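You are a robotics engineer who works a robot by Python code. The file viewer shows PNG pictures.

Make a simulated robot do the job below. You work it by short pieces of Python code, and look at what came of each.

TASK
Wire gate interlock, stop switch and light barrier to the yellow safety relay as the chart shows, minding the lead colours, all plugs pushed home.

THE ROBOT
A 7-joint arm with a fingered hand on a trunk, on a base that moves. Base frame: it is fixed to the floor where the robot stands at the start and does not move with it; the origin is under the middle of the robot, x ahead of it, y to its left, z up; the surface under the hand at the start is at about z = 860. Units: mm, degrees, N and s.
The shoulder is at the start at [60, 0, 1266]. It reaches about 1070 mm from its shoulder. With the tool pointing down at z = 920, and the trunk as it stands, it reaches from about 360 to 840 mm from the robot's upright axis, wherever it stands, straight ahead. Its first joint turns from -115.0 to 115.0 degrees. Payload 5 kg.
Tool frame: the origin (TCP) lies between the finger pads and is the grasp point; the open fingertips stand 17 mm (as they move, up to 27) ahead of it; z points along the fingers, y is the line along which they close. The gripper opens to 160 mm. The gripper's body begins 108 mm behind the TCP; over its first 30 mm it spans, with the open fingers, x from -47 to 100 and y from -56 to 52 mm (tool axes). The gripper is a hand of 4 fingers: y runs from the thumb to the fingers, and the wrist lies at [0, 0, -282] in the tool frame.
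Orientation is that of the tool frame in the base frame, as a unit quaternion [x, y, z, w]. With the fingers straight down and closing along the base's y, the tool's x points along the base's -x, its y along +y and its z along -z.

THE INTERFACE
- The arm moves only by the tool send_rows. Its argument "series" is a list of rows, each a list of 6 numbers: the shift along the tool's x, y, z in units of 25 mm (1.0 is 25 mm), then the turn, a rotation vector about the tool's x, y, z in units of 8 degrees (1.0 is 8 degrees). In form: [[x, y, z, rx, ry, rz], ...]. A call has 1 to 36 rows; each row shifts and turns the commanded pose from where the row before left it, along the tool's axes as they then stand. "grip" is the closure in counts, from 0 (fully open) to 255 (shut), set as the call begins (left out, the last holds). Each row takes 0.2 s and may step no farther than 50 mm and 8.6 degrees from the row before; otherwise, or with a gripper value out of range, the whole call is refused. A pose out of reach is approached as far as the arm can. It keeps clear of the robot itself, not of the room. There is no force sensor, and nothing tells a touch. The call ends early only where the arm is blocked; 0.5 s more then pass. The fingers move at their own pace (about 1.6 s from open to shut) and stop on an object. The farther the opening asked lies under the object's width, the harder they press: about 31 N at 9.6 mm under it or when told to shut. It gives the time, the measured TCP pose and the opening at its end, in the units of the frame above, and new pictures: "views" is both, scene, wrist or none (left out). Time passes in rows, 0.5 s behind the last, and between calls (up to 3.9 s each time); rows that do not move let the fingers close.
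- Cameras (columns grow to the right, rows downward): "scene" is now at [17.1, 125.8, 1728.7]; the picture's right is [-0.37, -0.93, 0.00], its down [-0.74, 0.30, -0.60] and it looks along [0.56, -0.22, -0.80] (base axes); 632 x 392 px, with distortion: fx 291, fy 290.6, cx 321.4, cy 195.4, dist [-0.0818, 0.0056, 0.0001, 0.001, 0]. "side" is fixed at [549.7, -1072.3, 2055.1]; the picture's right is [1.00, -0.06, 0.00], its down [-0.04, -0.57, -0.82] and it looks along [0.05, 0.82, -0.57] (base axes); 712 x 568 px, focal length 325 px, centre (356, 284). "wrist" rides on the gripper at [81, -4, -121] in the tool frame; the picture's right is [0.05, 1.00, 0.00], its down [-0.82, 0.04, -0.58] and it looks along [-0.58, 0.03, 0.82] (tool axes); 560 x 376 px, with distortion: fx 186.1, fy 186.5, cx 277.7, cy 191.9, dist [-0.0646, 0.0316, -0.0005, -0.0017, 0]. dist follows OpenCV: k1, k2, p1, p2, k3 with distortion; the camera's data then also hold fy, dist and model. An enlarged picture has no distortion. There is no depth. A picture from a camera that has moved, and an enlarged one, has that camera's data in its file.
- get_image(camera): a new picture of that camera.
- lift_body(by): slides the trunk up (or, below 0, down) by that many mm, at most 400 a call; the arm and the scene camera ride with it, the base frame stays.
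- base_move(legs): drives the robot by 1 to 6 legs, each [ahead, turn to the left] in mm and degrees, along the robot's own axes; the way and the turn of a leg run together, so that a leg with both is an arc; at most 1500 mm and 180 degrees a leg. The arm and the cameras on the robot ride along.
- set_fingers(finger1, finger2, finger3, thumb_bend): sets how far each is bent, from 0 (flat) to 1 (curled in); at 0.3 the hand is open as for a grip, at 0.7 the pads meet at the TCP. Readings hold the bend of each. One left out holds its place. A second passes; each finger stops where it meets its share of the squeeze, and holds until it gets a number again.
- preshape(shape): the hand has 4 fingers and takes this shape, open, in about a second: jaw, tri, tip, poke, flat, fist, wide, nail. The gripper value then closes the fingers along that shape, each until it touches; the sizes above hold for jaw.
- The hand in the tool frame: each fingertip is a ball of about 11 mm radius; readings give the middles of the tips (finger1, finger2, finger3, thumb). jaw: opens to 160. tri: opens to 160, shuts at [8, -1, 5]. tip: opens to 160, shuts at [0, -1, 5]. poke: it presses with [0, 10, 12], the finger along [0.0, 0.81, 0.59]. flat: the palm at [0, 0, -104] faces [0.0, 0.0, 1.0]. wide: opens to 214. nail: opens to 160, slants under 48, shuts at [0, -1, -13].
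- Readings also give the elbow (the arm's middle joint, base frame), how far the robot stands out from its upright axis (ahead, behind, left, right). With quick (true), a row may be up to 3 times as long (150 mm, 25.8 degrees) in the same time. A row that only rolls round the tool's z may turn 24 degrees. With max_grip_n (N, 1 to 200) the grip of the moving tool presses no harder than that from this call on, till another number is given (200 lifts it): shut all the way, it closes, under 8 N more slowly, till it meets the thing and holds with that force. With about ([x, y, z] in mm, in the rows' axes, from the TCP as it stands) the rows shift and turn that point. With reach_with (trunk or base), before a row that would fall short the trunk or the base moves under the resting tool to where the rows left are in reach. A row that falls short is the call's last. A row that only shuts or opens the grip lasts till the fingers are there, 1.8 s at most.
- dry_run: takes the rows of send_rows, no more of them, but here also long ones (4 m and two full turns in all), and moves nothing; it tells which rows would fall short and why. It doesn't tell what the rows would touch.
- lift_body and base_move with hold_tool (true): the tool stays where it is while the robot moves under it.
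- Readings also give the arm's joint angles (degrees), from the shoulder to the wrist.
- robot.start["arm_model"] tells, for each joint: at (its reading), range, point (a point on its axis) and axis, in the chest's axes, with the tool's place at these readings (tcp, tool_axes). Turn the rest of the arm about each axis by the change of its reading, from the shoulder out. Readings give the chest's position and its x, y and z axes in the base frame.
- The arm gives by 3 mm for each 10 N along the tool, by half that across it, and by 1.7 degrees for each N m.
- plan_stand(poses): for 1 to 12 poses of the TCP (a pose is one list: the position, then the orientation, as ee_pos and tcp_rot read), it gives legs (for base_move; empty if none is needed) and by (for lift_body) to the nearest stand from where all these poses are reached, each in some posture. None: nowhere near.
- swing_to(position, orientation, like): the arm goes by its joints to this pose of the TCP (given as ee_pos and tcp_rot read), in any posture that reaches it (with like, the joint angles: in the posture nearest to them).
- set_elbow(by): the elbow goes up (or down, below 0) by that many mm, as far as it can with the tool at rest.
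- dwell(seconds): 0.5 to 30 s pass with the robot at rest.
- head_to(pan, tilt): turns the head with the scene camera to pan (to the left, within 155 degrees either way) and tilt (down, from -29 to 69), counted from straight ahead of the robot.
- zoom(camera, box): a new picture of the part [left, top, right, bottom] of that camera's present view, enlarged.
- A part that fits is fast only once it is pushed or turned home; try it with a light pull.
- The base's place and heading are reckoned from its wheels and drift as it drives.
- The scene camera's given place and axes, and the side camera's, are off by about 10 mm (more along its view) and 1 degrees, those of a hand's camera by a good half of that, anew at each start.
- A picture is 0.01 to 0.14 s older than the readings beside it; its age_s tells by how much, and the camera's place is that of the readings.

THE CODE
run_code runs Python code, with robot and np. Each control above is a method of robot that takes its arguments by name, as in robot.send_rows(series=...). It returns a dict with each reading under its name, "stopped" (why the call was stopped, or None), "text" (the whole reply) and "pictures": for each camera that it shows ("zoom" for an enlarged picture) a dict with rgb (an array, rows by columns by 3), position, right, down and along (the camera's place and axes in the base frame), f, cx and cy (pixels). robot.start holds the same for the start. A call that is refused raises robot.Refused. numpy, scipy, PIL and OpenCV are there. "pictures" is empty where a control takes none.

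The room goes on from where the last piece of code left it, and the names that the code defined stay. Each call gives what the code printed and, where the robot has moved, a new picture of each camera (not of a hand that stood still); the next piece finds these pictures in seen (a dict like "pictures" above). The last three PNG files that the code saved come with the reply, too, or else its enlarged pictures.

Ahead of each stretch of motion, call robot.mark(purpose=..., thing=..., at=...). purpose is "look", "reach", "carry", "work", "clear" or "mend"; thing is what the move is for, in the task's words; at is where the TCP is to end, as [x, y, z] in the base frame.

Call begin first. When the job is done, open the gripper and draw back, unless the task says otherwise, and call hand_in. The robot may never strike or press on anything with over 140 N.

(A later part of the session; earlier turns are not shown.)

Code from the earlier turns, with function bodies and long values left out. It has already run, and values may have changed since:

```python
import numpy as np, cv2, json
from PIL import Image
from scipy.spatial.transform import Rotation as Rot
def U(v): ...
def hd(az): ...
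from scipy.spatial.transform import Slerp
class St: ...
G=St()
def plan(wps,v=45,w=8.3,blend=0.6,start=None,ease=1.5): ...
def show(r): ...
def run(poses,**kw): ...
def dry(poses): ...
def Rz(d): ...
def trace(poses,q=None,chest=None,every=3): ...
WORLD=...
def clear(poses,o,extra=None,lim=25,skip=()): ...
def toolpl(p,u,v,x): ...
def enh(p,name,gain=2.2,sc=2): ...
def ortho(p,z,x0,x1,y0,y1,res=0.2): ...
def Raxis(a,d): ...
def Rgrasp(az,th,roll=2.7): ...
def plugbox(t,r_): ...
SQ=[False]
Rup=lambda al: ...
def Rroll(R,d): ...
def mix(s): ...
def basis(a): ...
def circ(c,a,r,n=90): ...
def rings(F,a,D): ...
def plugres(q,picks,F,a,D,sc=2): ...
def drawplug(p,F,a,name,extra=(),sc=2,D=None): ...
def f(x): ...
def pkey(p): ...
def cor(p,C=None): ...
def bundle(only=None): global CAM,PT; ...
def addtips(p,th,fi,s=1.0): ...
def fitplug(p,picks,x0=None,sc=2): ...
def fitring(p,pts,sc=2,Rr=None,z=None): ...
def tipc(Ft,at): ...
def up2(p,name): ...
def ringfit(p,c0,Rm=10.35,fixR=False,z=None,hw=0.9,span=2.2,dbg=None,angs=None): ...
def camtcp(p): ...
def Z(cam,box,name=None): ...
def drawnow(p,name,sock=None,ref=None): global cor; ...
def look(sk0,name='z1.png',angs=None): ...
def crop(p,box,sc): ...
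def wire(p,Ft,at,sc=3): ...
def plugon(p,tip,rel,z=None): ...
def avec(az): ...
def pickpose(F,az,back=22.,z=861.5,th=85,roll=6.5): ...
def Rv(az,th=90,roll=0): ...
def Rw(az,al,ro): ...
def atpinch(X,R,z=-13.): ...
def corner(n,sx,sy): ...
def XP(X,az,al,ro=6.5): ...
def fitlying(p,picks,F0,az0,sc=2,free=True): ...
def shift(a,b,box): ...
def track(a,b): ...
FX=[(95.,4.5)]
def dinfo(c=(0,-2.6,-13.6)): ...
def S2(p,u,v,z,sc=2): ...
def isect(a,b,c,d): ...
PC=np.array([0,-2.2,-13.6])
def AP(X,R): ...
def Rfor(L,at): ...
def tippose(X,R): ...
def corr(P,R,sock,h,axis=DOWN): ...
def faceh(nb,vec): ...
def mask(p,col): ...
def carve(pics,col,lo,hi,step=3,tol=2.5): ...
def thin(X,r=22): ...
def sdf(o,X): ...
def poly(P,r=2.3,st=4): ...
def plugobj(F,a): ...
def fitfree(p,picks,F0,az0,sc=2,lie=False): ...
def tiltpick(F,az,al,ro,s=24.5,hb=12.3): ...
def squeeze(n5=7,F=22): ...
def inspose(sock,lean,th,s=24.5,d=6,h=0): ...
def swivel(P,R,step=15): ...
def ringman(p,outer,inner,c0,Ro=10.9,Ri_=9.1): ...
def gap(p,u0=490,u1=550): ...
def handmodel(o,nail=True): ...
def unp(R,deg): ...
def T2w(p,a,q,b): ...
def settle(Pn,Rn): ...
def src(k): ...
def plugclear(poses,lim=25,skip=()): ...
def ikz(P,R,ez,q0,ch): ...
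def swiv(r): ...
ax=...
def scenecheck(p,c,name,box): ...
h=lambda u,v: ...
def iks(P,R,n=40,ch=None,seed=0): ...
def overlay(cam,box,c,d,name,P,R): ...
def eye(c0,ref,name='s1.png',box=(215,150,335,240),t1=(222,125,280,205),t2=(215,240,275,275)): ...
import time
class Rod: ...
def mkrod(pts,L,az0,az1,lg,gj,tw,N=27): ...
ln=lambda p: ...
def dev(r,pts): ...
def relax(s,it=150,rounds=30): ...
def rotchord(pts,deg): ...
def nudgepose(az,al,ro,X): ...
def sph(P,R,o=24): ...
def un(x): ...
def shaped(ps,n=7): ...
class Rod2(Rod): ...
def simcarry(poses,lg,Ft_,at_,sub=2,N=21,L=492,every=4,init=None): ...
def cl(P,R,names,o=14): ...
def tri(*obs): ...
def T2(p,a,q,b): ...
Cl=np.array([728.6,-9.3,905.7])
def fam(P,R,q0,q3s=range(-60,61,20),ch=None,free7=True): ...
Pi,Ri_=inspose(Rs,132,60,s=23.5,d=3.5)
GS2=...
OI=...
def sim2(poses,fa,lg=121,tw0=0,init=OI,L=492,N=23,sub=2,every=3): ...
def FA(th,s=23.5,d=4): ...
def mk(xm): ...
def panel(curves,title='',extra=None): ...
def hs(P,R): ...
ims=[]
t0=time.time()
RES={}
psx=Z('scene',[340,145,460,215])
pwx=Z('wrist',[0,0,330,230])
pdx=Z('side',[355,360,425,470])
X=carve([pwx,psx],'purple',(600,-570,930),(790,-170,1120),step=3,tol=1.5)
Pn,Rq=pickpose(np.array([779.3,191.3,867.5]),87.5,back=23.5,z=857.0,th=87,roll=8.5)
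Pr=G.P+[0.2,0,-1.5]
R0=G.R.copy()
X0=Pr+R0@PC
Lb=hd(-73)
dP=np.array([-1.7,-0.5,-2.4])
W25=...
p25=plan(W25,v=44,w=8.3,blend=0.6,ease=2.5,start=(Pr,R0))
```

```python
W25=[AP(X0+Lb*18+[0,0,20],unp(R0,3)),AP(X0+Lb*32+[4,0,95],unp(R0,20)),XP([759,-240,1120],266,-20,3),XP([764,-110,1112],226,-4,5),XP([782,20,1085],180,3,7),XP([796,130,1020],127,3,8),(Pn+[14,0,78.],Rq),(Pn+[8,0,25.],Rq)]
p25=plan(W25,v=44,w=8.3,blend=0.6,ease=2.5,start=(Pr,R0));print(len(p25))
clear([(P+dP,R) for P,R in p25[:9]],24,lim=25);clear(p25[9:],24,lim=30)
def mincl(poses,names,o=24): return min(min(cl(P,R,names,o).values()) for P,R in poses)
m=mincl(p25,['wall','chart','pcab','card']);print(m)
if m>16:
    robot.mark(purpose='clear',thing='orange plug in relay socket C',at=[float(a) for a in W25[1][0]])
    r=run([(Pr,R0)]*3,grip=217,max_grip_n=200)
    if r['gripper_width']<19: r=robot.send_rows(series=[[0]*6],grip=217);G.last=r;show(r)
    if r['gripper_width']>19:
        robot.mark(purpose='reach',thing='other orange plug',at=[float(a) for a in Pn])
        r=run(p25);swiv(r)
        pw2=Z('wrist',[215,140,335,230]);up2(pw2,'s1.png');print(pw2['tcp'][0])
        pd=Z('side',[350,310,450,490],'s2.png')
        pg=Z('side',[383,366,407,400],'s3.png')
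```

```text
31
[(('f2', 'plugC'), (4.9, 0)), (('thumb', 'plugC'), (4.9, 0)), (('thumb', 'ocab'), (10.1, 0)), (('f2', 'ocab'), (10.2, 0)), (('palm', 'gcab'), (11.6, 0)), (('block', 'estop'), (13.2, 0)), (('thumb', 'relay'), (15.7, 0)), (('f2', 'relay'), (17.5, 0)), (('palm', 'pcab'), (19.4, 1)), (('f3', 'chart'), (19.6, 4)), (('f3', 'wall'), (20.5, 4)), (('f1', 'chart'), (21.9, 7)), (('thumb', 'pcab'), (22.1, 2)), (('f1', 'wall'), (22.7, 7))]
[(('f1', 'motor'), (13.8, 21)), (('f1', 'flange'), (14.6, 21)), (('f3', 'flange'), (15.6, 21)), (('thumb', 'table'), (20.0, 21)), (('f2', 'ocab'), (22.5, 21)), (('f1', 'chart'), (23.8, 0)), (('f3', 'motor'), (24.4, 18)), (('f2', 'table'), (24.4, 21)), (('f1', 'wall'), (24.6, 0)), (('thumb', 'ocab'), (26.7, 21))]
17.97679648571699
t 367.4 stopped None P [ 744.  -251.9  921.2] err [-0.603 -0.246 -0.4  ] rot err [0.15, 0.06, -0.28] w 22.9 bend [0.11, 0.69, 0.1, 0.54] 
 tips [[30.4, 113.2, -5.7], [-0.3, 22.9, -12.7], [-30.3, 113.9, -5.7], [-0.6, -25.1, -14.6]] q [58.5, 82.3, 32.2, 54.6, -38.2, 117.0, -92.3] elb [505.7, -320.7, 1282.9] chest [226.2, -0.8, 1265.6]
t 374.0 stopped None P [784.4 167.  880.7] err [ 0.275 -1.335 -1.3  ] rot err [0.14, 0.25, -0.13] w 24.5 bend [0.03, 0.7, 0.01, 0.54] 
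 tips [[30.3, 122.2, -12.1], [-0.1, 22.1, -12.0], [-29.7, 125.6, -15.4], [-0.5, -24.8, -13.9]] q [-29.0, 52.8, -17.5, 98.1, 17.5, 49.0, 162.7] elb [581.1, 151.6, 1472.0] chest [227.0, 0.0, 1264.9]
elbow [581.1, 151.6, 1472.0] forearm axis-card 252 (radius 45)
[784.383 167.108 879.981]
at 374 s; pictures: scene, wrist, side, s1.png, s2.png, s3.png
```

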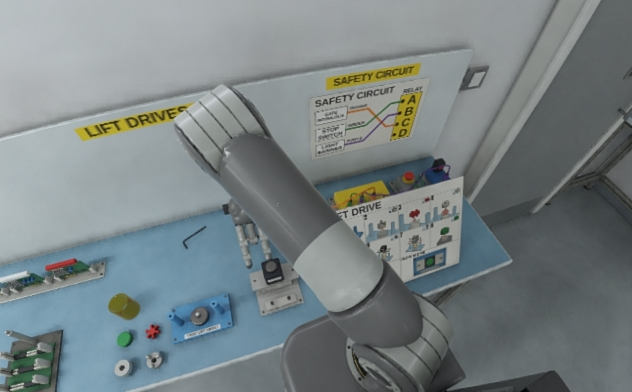

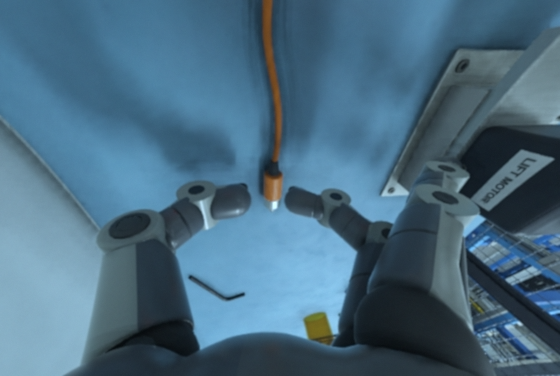

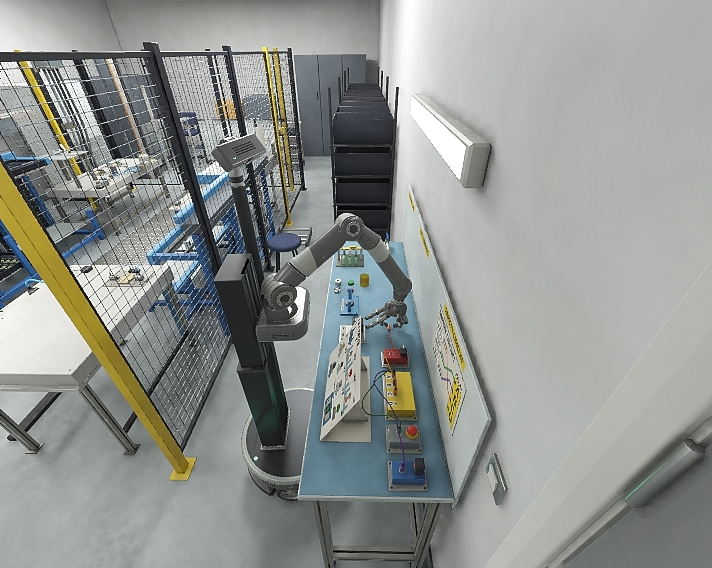

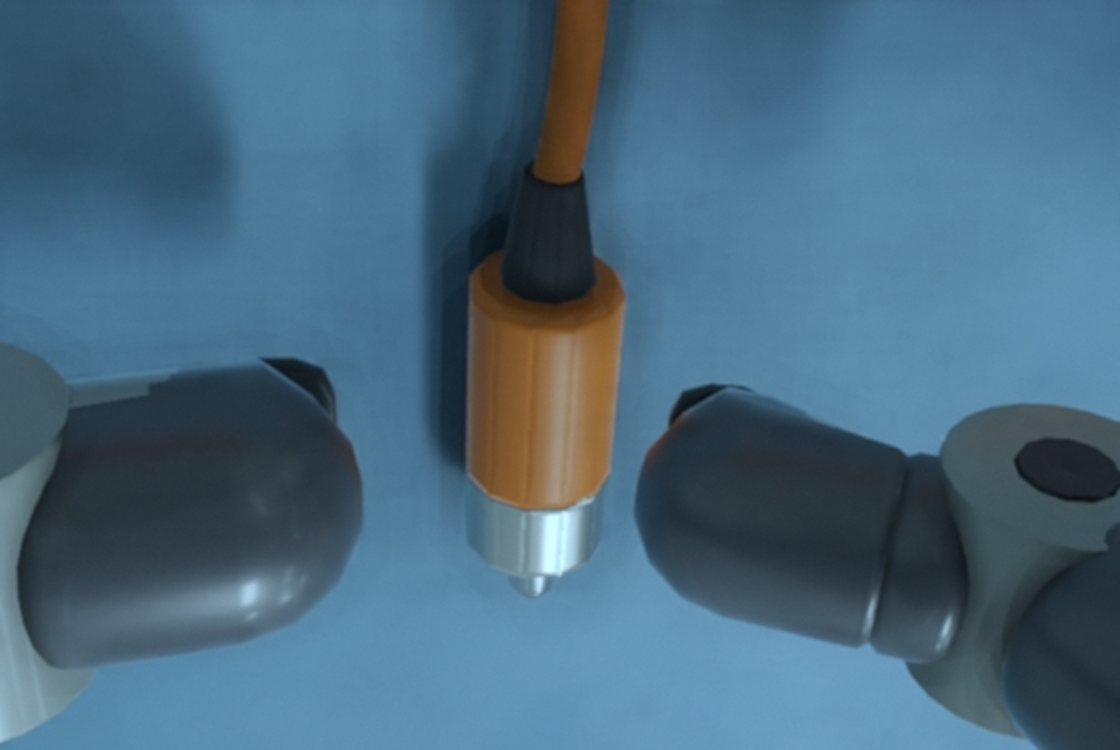

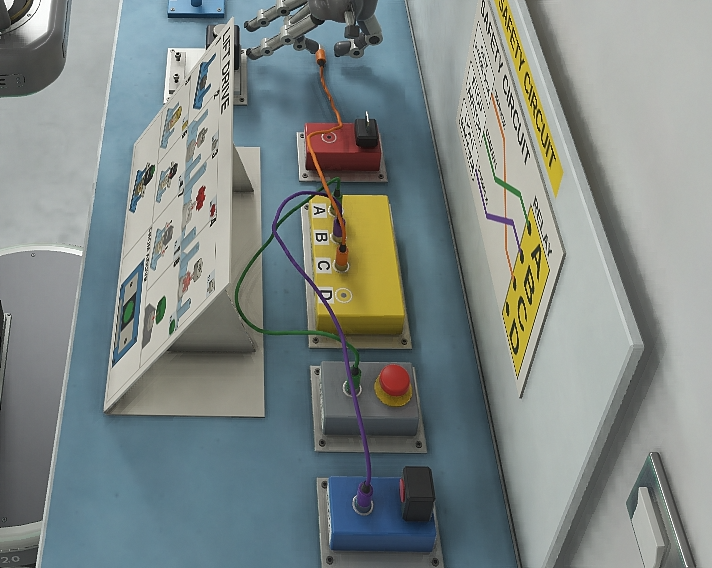

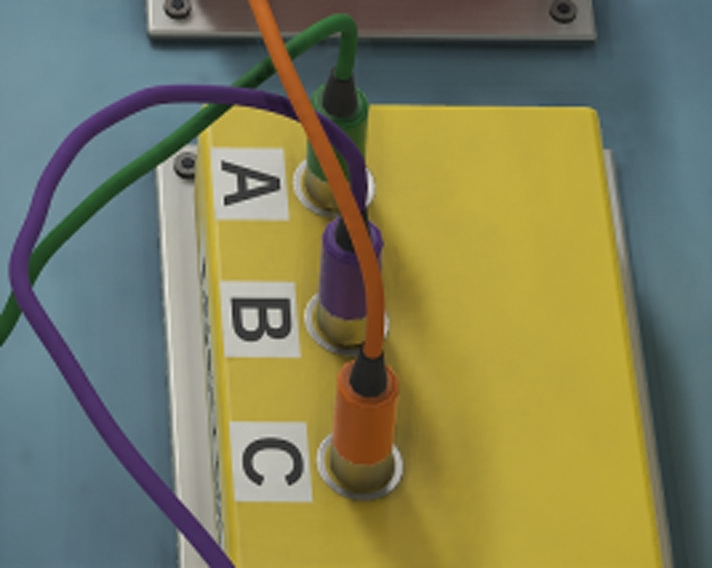

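```python
dc=G.P-pw2['tcp'][0];print(dc)
Fo,ao=fitfree(pw2,dict(sil=[(469,285),(468,380),(467,475),(625,295),(618,385),(609,472)],junc=[(472,481),(492,497),(528,510),(566,509),(596,497)],front=[(470,540),(492,564),(527,576),(563,574),(592,560)],back=[(474,304),(497,323),(535,334),(577,334),(610,319)],rel=[(558,184)],rel0=[(548,303)],pin=[(533,598)]),[779,191],88)
azo=np.degrees(np.arctan2(ao[1],ao[0]))
pq=Z('side',[360,314,392,336]);up2(pq,'s1.png')
pq2=Z('wrist',[360,40,540,220]);up2(pq2,'s2.png')
pq3=Z('scene',[228,236,292,284]);up2(pq3,'s3.png')
tips=np.array(G.last['fingertips']);P,R=pw2['tcp'];print((P+tips@R.T).round(1))
```

```text
[-0.257  1.228  2.019]
face [779.673 192.078 867.9  ] az 87.8 el -2.5 rms 0.18
[[663.9 142.  909. ]
 [764.4 167.5 895.2]
 [664.4 201.7 916. ]
 [811.  165.6 889.9]]
at 374 s; pictures: s1.png, s2.png, s3.png
```

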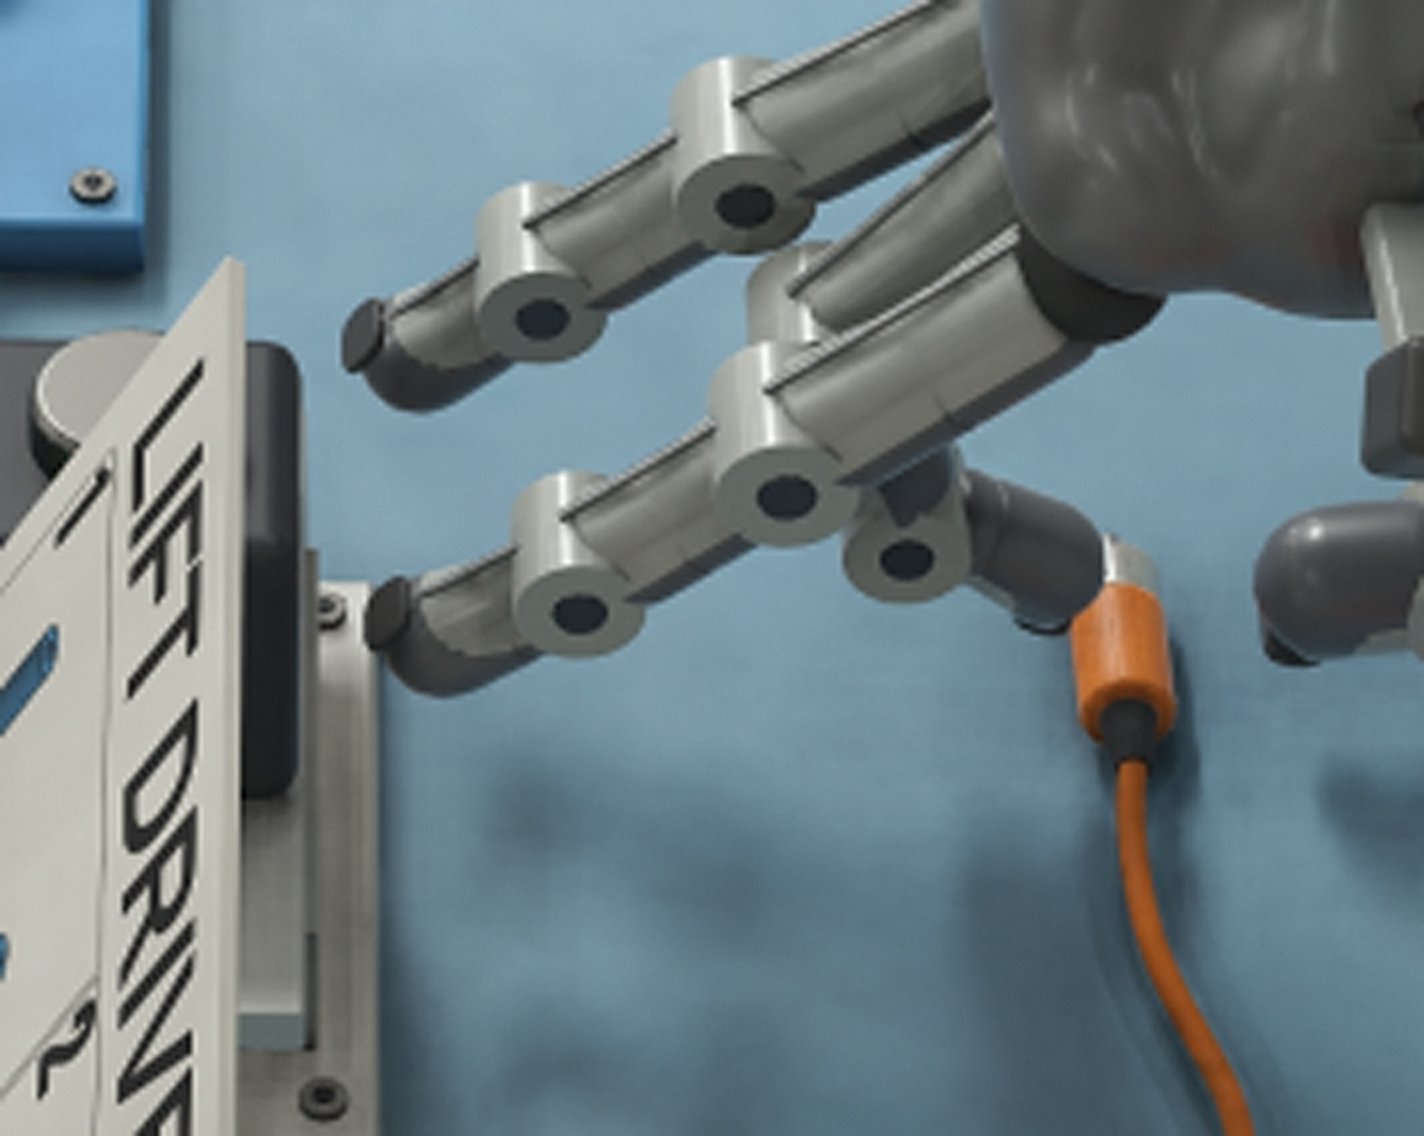

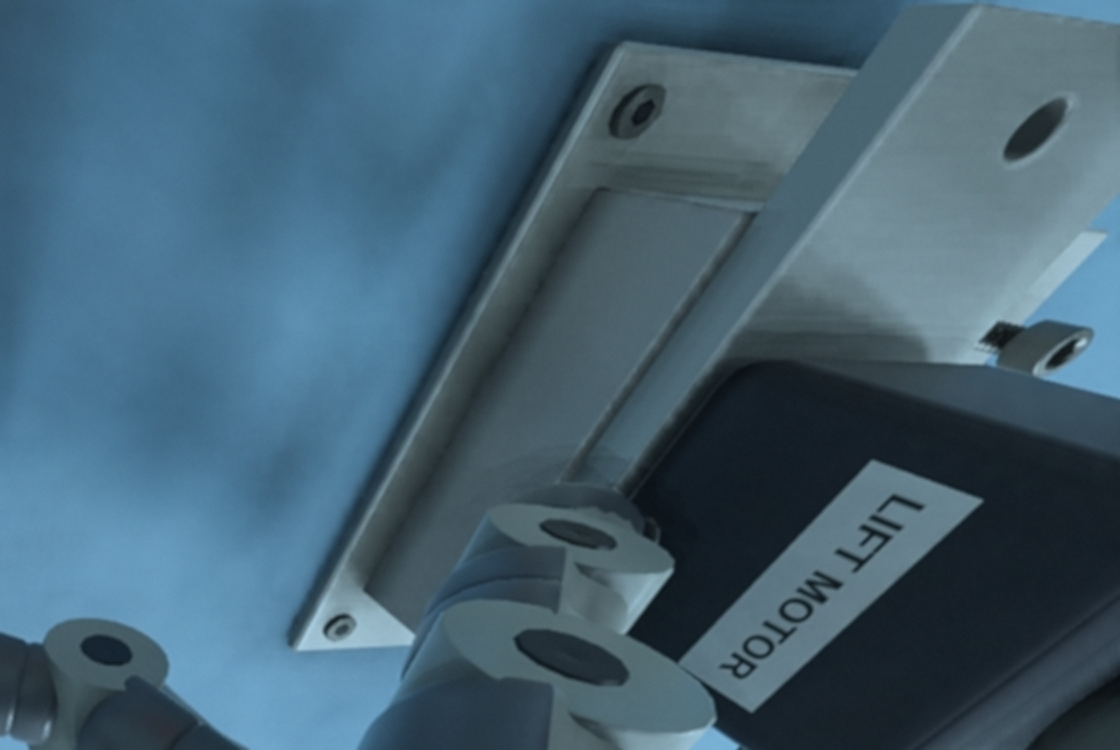

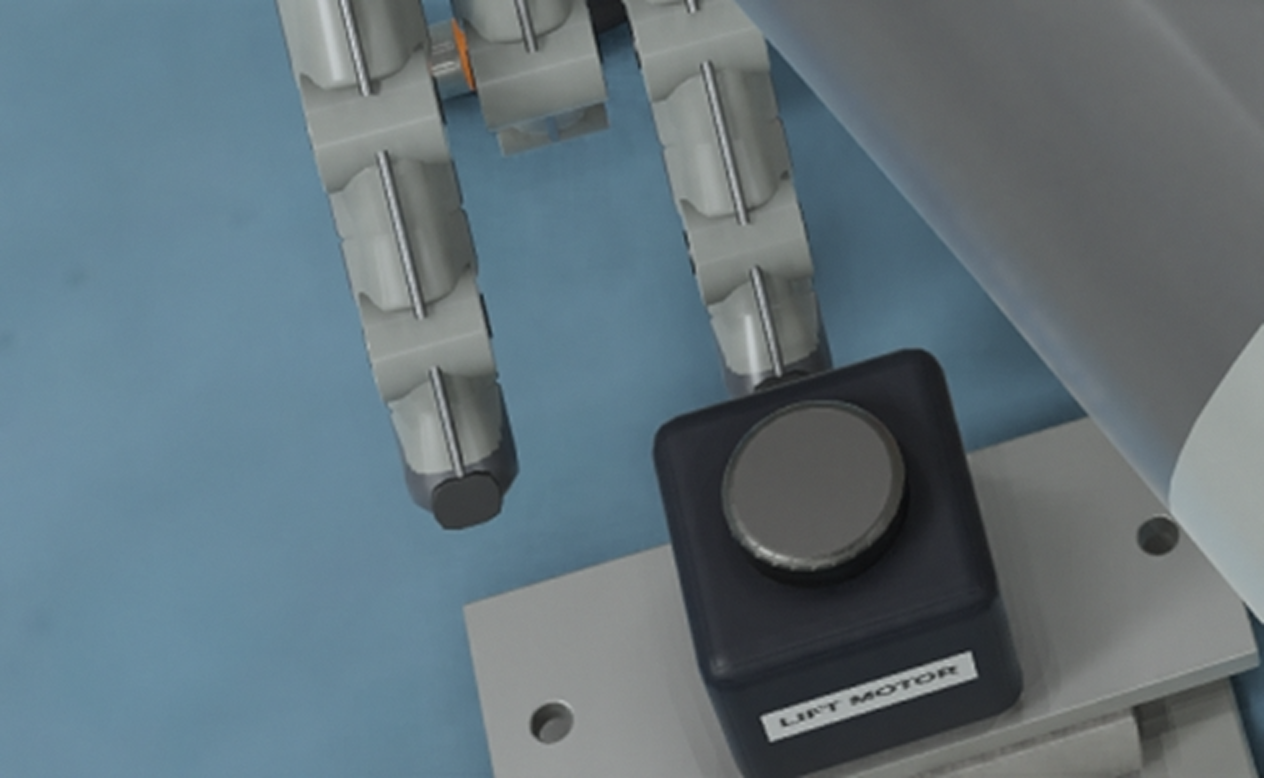

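```python
Pn,Rn=pickpose(np.r_[Fo[:2],867.5],azo-1.5,back=23.5,z=857.0,th=87,roll=8);Pn[:2]+=dc[:2];print(Pn-G.P)
r=run([(Pn+[6.5,0,22],Rn),(Pn+[5.5,0,19],Rn),(Pn+[5.5,0,19],Rn)],grip=223)
pw2=Z('wrist',[215,140,335,230]);up2(pw2,'s1.png');print(pw2['tcp'][0])
pq=Z('side',[360,314,392,336]);up2(pq,'s2.png')
```

```text
[ -8.308   2.075 -25.   ]
t 375.1 stopped None P [781.9 170.3 872.2] err [ 0.583 -0.11  -3.8  ] rot err [-0.16, 0.21, 0.06] w 18.4 bend [0.04, 0.71, 0.01, 0.56] 
 tips [[29.8, 120.3, -10.9], [-0.6, 19.7, -12.1], [-29.7, 125.6, -15.4], [0.3, -22.5, -14.1]] q [-31.6, 54.0, -20.0, 98.6, 21.8, 48.2, 161.3] elb [577.8, 165.0, 1464.0] chest [226.3, -0.3, 1265.8]
[782.016 171.315 871.869]
at 375 s; pictures: scene, wrist, side, s1.png, s2.png
```

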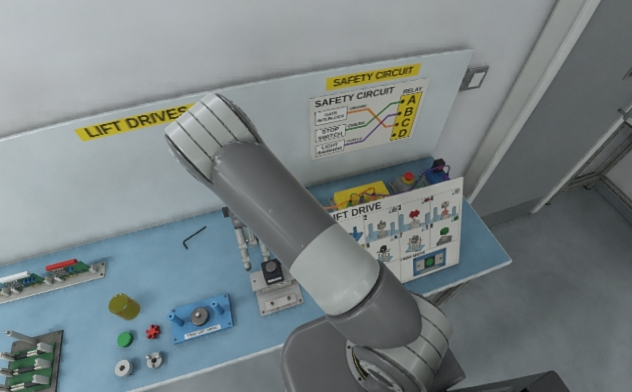

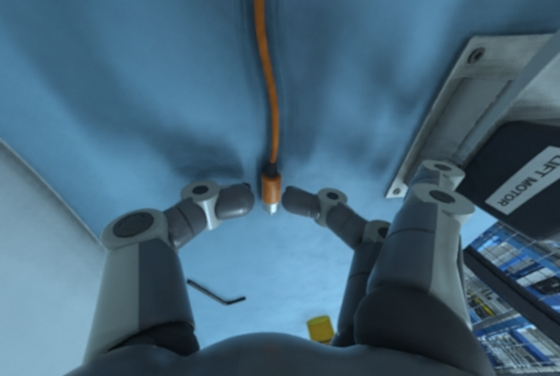

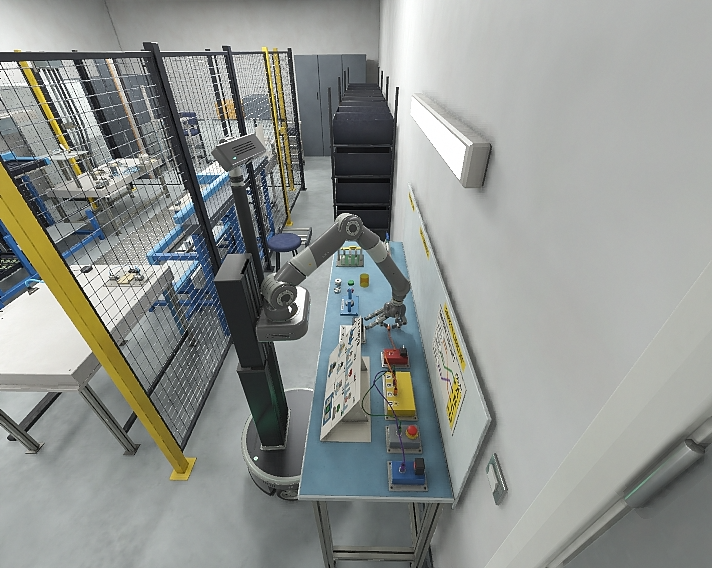

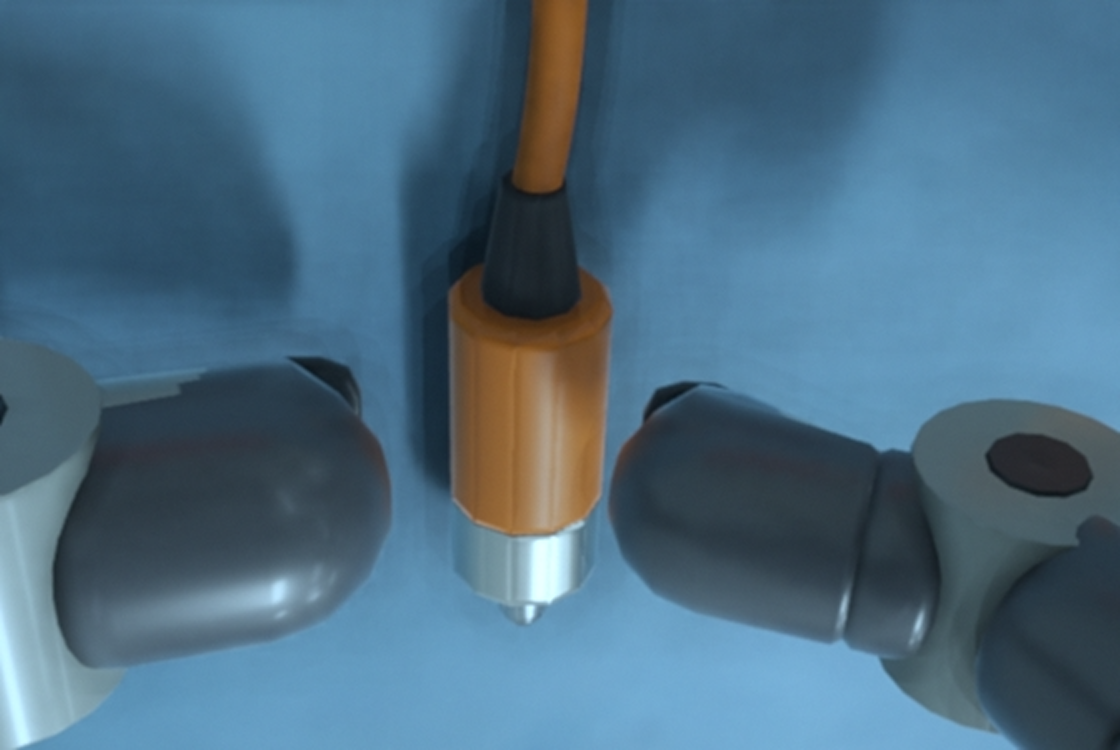

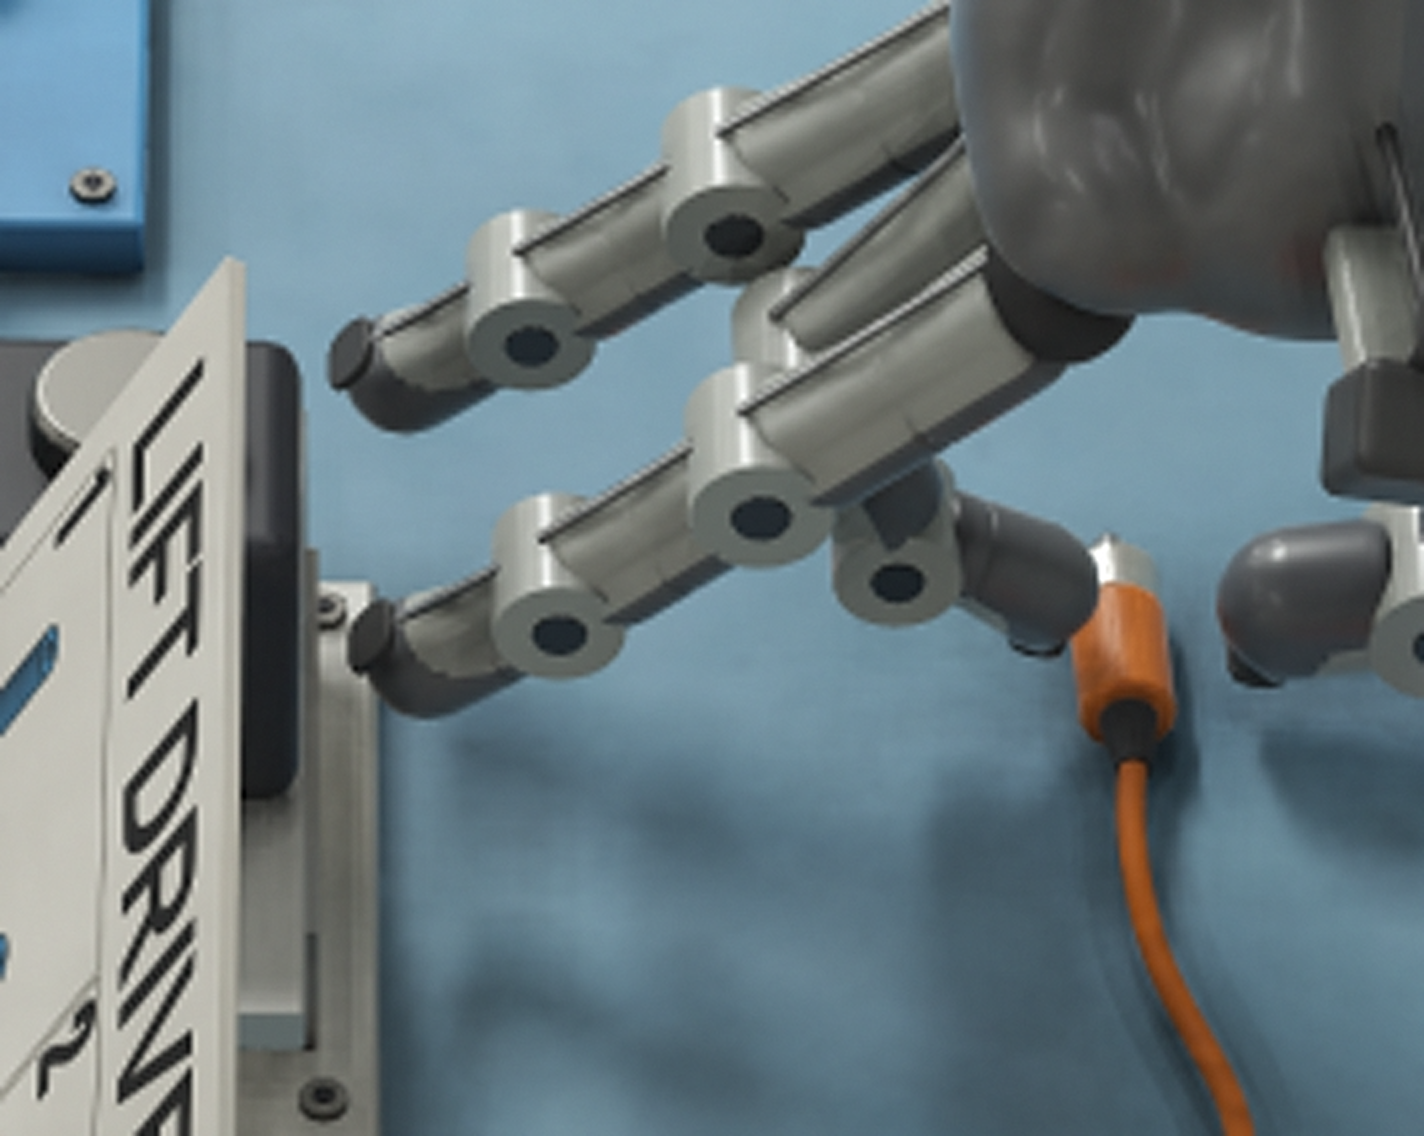

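```python
Fo,ao=fitfree(pw2,dict(sil=[(449,300),(450,400),(453,500),(612,310),(606,410),(600,497)],junc=[(456,503),(478,523),(514,536),(555,534),(585,521)],front=[(456,566),(478,591),(514,604),(553,602),(583,587)],back=[(455,318),(477,337),(517,348),(562,348),(597,333)],rel=[(539,194)],rel0=[(531,318)],pin=[(522,627)]),[779,191],88)
azo=np.degrees(np.arctan2(ao[1],ao[0]));P,R=pw2['tcp'];dc=G.P-P;tips=np.array(G.last['fingertips']);mid=P+R@(tips[1]+tips[3])/2
print(dc,'mid-plug',(mid-Fo)@avec(azo-90),'s',-(mid-Fo)@avec(azo))
Pn,Rn=pickpose(np.r_[Fo[:2],867.5],azo-2.2,back=23.8,z=857.0,th=87,roll=7.8);Pn[:2]+=dc[:2];Pn[0]+=5.8;print(Pn-G.P)
r=run([(Pn+[0,0,z],Rn) for z in (18,15,9,3.5,0)],grip=211)
pw2=Z('wrist',[215,140,335,230]);up2(pw2,'s1.png');print(pw2['tcp'][0])
pq=Z('side',[360,314,392,336]);up2(pq,'s2.png')
```

```text
face [779.807 194.367 866.082] az 87.3 el -0.8 rms 0.15
[-0.699 -0.904  4.131] mid-plug 6.537523606250324 s 23.499247834392747
[ -0.464  -0.068 -19.   ]
t 376.6 stopped None P [782.8 170.2 860. ] err [ 1.947 -0.142  3.   ] rot err [0.05, -0.36, -0.22] w 26.4 bend [0.01, 0.68, 0.02, 0.53] 
 tips [[29.9, 125.6, -14.5], [0.0, 24.5, -12.9], [-30.1, 124.0, -14.3], [0.4, -24.2, -15.5]] q [-35.5, 56.7, -25.3, 98.7, 30.0, 48.6, 156.5] elb [573.4, 186.4, 1450.0] chest [224.5, 0.3, 1265.2]
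[783.618 169.873 859.03 ]
at 377 s; pictures: scene, wrist, side, s1.png, s2.png
```

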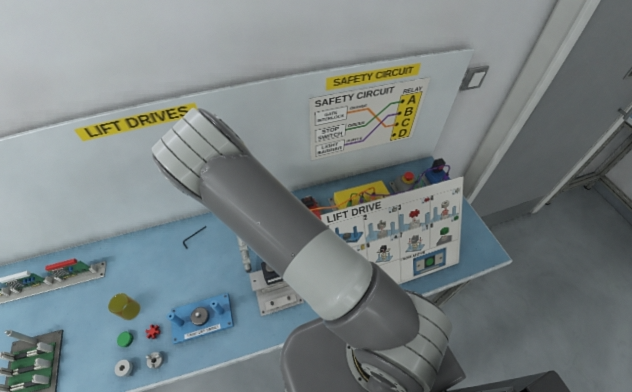

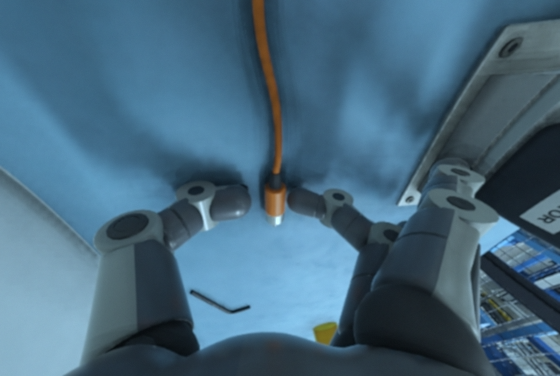

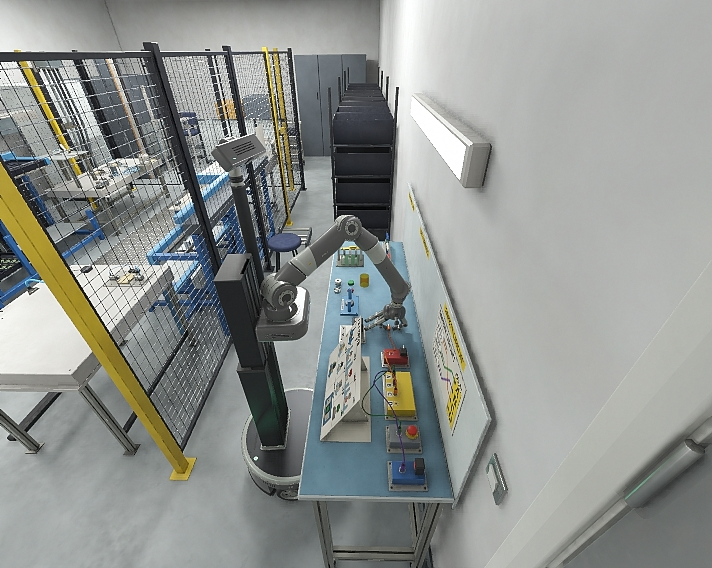

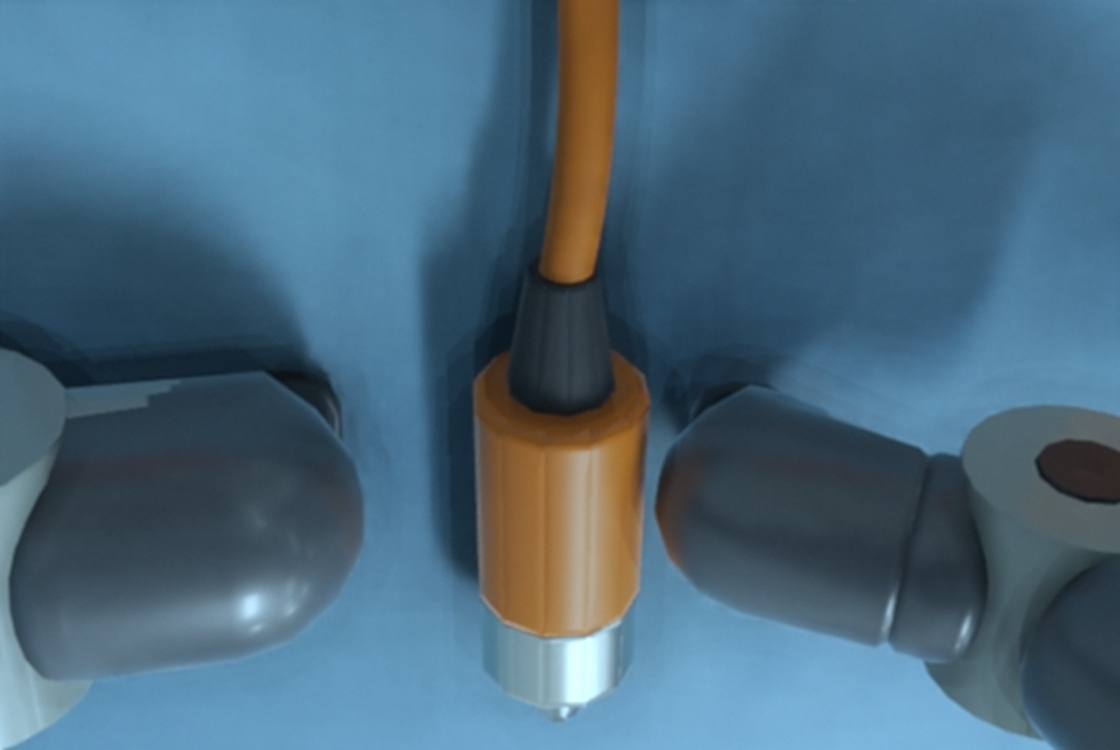

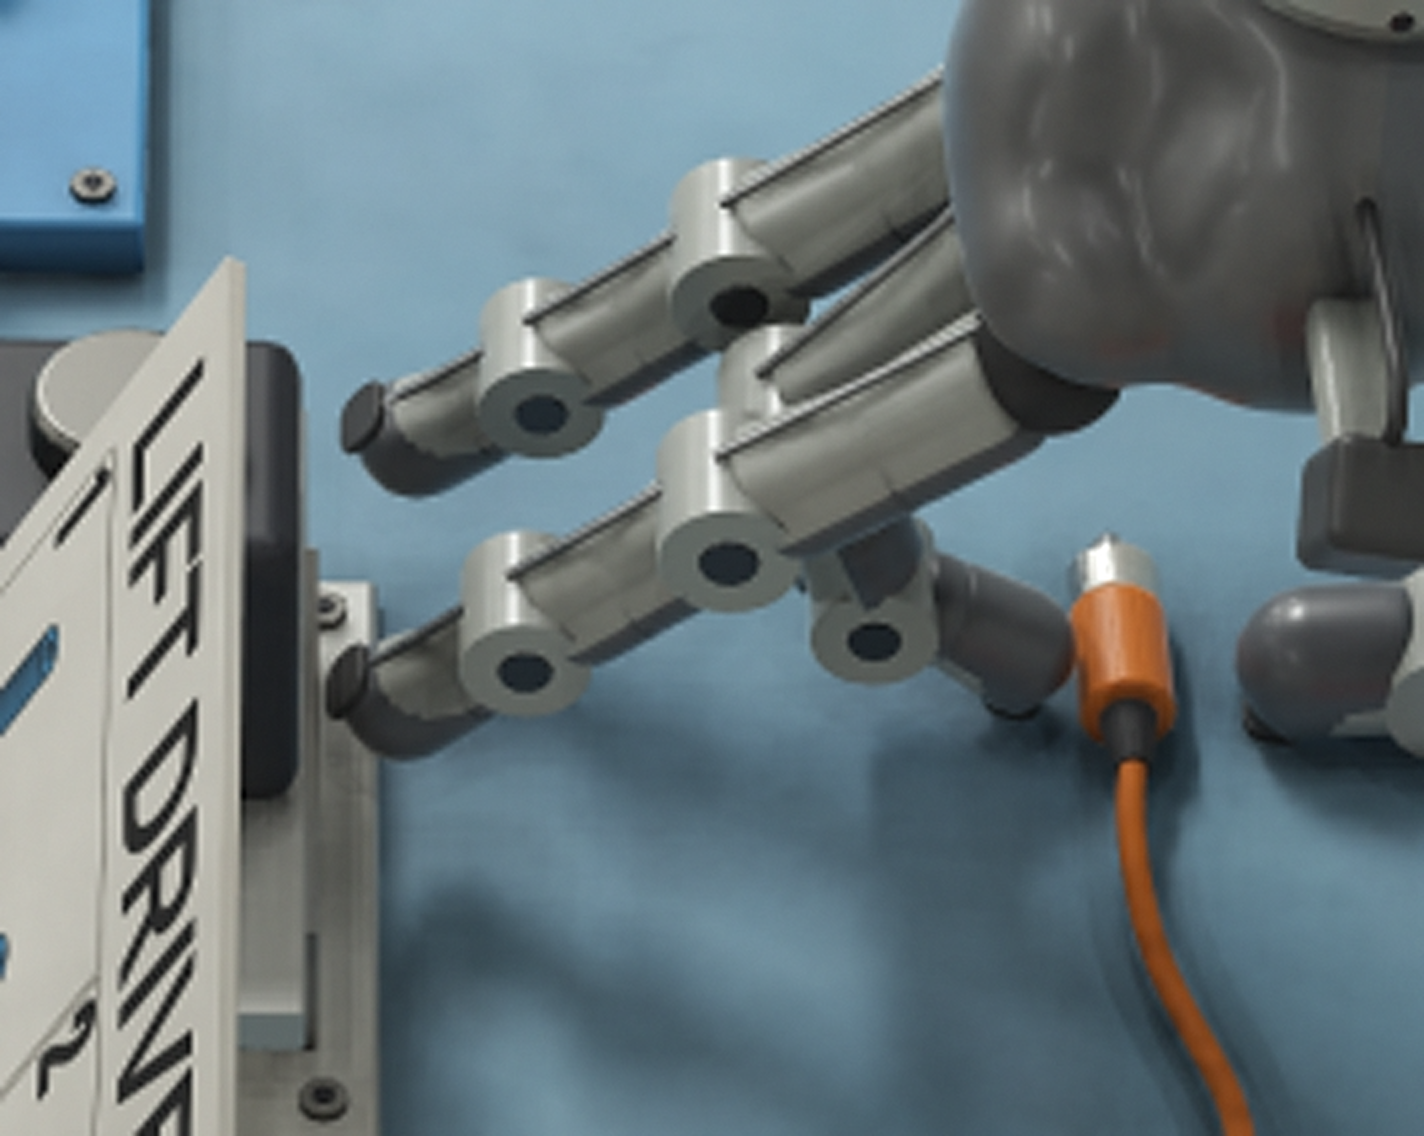

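```python
r=squeeze(6)
print(r['gripper_width'])
robot.mark(purpose='carry',thing='other orange plug to the gate interlock socket',at=[float(a) for a in Pi])
P,R=G.P.copy(),G.R.copy()
if r['gripper_width']>5: r=run([(P+d_,R) for d_ in (np.array([0,-0.5,6]),np.array([1,-4,14]))])
pw2=Z('wrist',[215,150,335,240]);up2(pw2,'s1.png');print(pw2['tcp'][0])
pq=Z('side',[355,314,425,400],'s2.png')
```

```text
t 378.9 stopped None P [782.4 170.2 859.7] err [ 1.547 -0.142  2.7  ] rot err [0.05, -0.2, -0.29] w 11.8 bend [0.21, 0.73, 0.19, 0.57] 
 tips [[30.3, 102.3, 1.1], [-0.2, 14.2, -11.8], [-30.5, 104.8, -0.3], [-0.1, -19.3, -16.5]] q [-35.5, 56.8, -25.3, 98.6, 29.8, 48.9, 156.6] elb [575.4, 184.1, 1445.1] chest [224.5, 0.3, 1265.1]
t 379.8 stopped None P [781.8 169.9 860.3] err [ 0.947 -0.442  3.3  ] rot err [0.07, 0.12, -0.2] w 9.9 bend [0.23, 0.74, 0.25, 0.88] 
 tips [[29.6, 100.5, 1.6], [0.7, 12.1, -13.0], [-30.1, 97.8, 3.6], [0.2, -17.5, -16.5]] q [-35.5, 56.9, -25.4, 98.4, 29.6, 49.3, 156.6] elb [575.4, 184.1, 1445.1] chest [224.5, 0.3, 1265.1]
9.9
t 380.7 stopped None P [780.3 166.3 869.5] err [-1.553 -0.042 -1.5  ] rot err [-0.07, 0.29, -0.02] w 8.6 bend [0.26, 0.73, 0.27, 0.58] 
 tips [[29.3, 96.0, 4.9], [0.0, 12.9, -11.4], [-29.5, 94.5, 4.8], [0.8, -17.5, -15.6]] q [-35.5, 55.5, -25.9, 99.3, 28.7, 50.1, 156.3] elb [571.0, 185.7, 1456.5] chest [225.0, 0.6, 1265.0]
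[780.851 165.723 867.741]
at 381 s; pictures: scene, wrist, side, s1.png, s2.png
```

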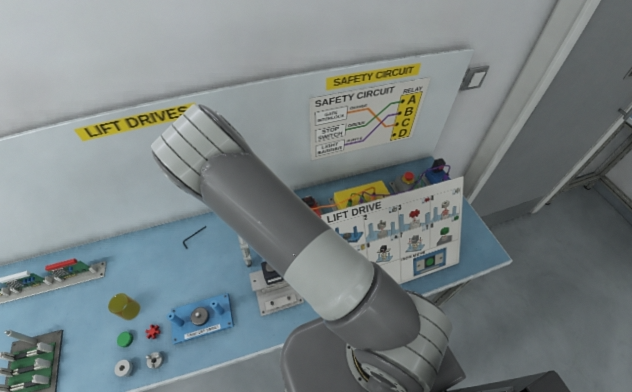

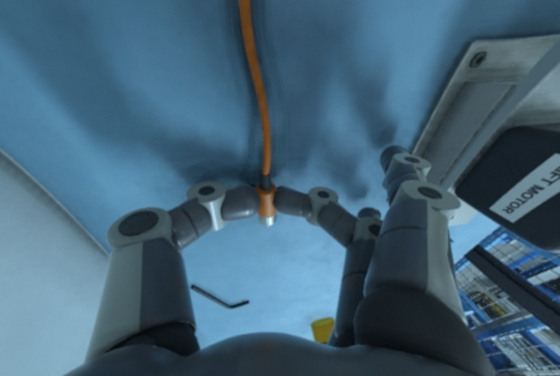

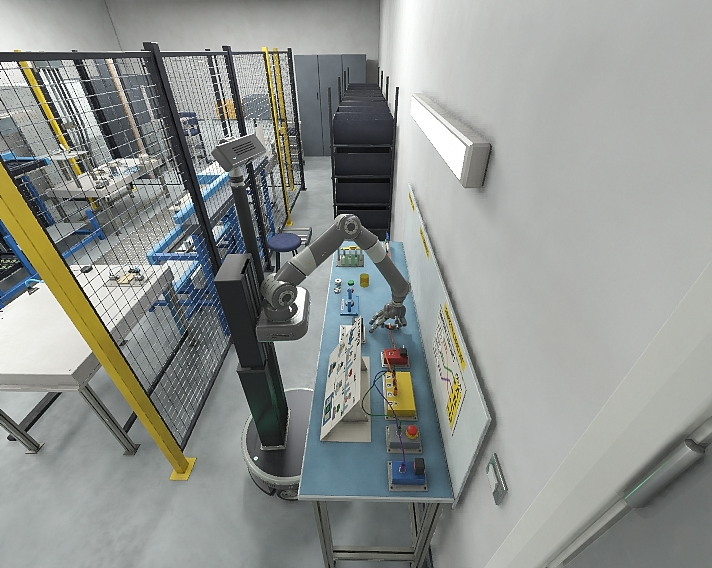

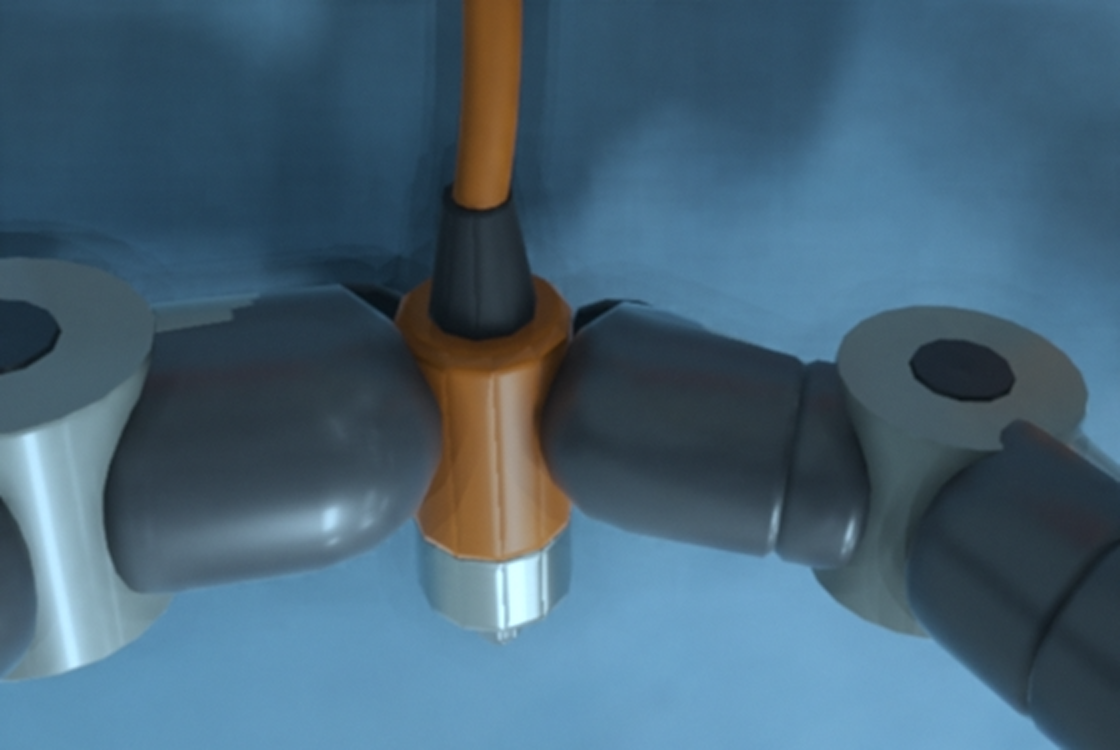

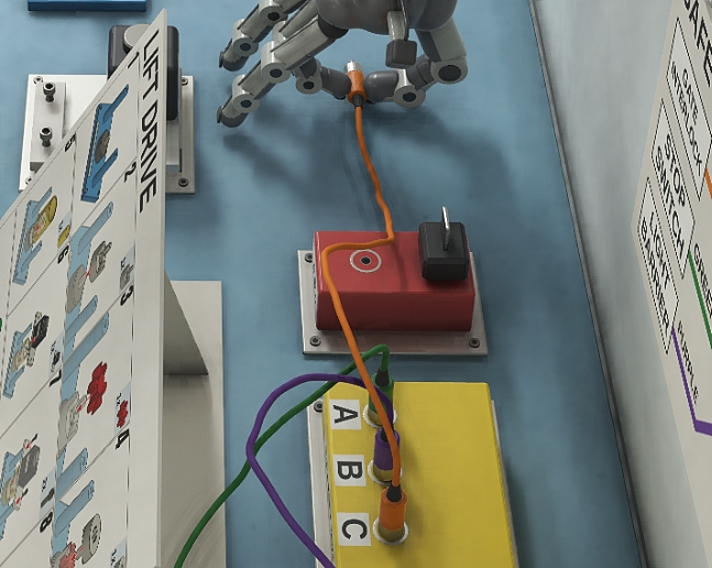

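```python
picks=dict(sil=[(397,322),(573,318),(419,555),(570,545)],junc=[(424,535),(455,556),(498,563),(538,554),(565,528)],front=[(428,604),(458,627),(502,631),(542,620),(568,590)],back=[(415,357),(446,371),(490,376),(535,367),(562,345)],pin=[(504,643)],rel=[(482,210)],rel0=[(481,339)])
Ft,at=fitplug(pw2,picks);dinfo((0,-2.3,-13.5));drawnow(pw2,'s1.png')
SQ[0]=True;FX[0]=(95,4.8)
Rh=Rw(133,22,11);Xc=Cl+avec(-48)*3
W26=[(G.P+[0,-14,30.],G.R),XP([768,88,952],106,11,9),XP([745,22,968],126,19,11),AP(Xc+[0,0,44],Rh)]
p26=plan(W26,v=26,w=8.3,blend=0.8,ease=2);print(len(p26));clear(p26,14,lim=28,skip=('ocab',));plugclear(p26[1:],skip=('ocab',));q=trace(p26,every=3)
print('relief end to C',[round(float(np.linalg.norm(P+R@(Ft-at*47)-[744,-261,953]))) for P,R in [(G.P,G.R)]+p26])
dry(p26)
```

```text
F tool [-24.924  -0.008  -6.455] axis [-0.996, 0.046, 0.075] theta 85.7 at x=0 [ 0.    -1.166 -8.334] rms 0.13
s -25.5 d [0.4 1.1 5.1]
11
[(('f1', 'table'), (12.0, 0)), (('f3', 'table'), (15.2, 0)), (('thumb', 'table'), (15.3, 0)), (('f2', 'table'), (18.0, 0)), (('f3', 'motor'), (22.0, 4)), (('f1', 'mplate'), (25.7, 0))]
plug []
0 [782. 164. 876.] [-35.  55. -26. 100.  28.  50. 156.] e0.0 elb [ 569.  181. 1459.] card 245
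3 [772. 118. 922.] [-32.  49. -29. 103.  26.  57. 137.] e0.0 elb [ 563.  151. 1492.] card 214
6 [751.  54. 948.] [-26.  48. -32. 103.  20.  68. 108.] e0.0 elb [ 574.  116. 1499.] card 181
9 [726.  -6. 940.] [-20.  51. -33. 102.  14.  75.  87.] e0.0 elb [ 596.   92. 1480.] card 171
10 [724. -11. 938.] [-20.  52. -33. 102.  14.  75.  86.] e0.0 elb [ 598.   90. 1478.] card 171
relief end to C [413, 410, 398, 379, 359, 338, 317, 295, 274, 253, 239, 235]
11 every row is in reach
fingertips at the last pose, as now bent (base frame): [[670.0, -96.0, 940.0], [718.0, -21.0, 950.0], [636.0, -52.0, 962.0], [742.0, -1.0, 946.0]]
at 381 s; pictures: scene, wrist, side, s1.png
```

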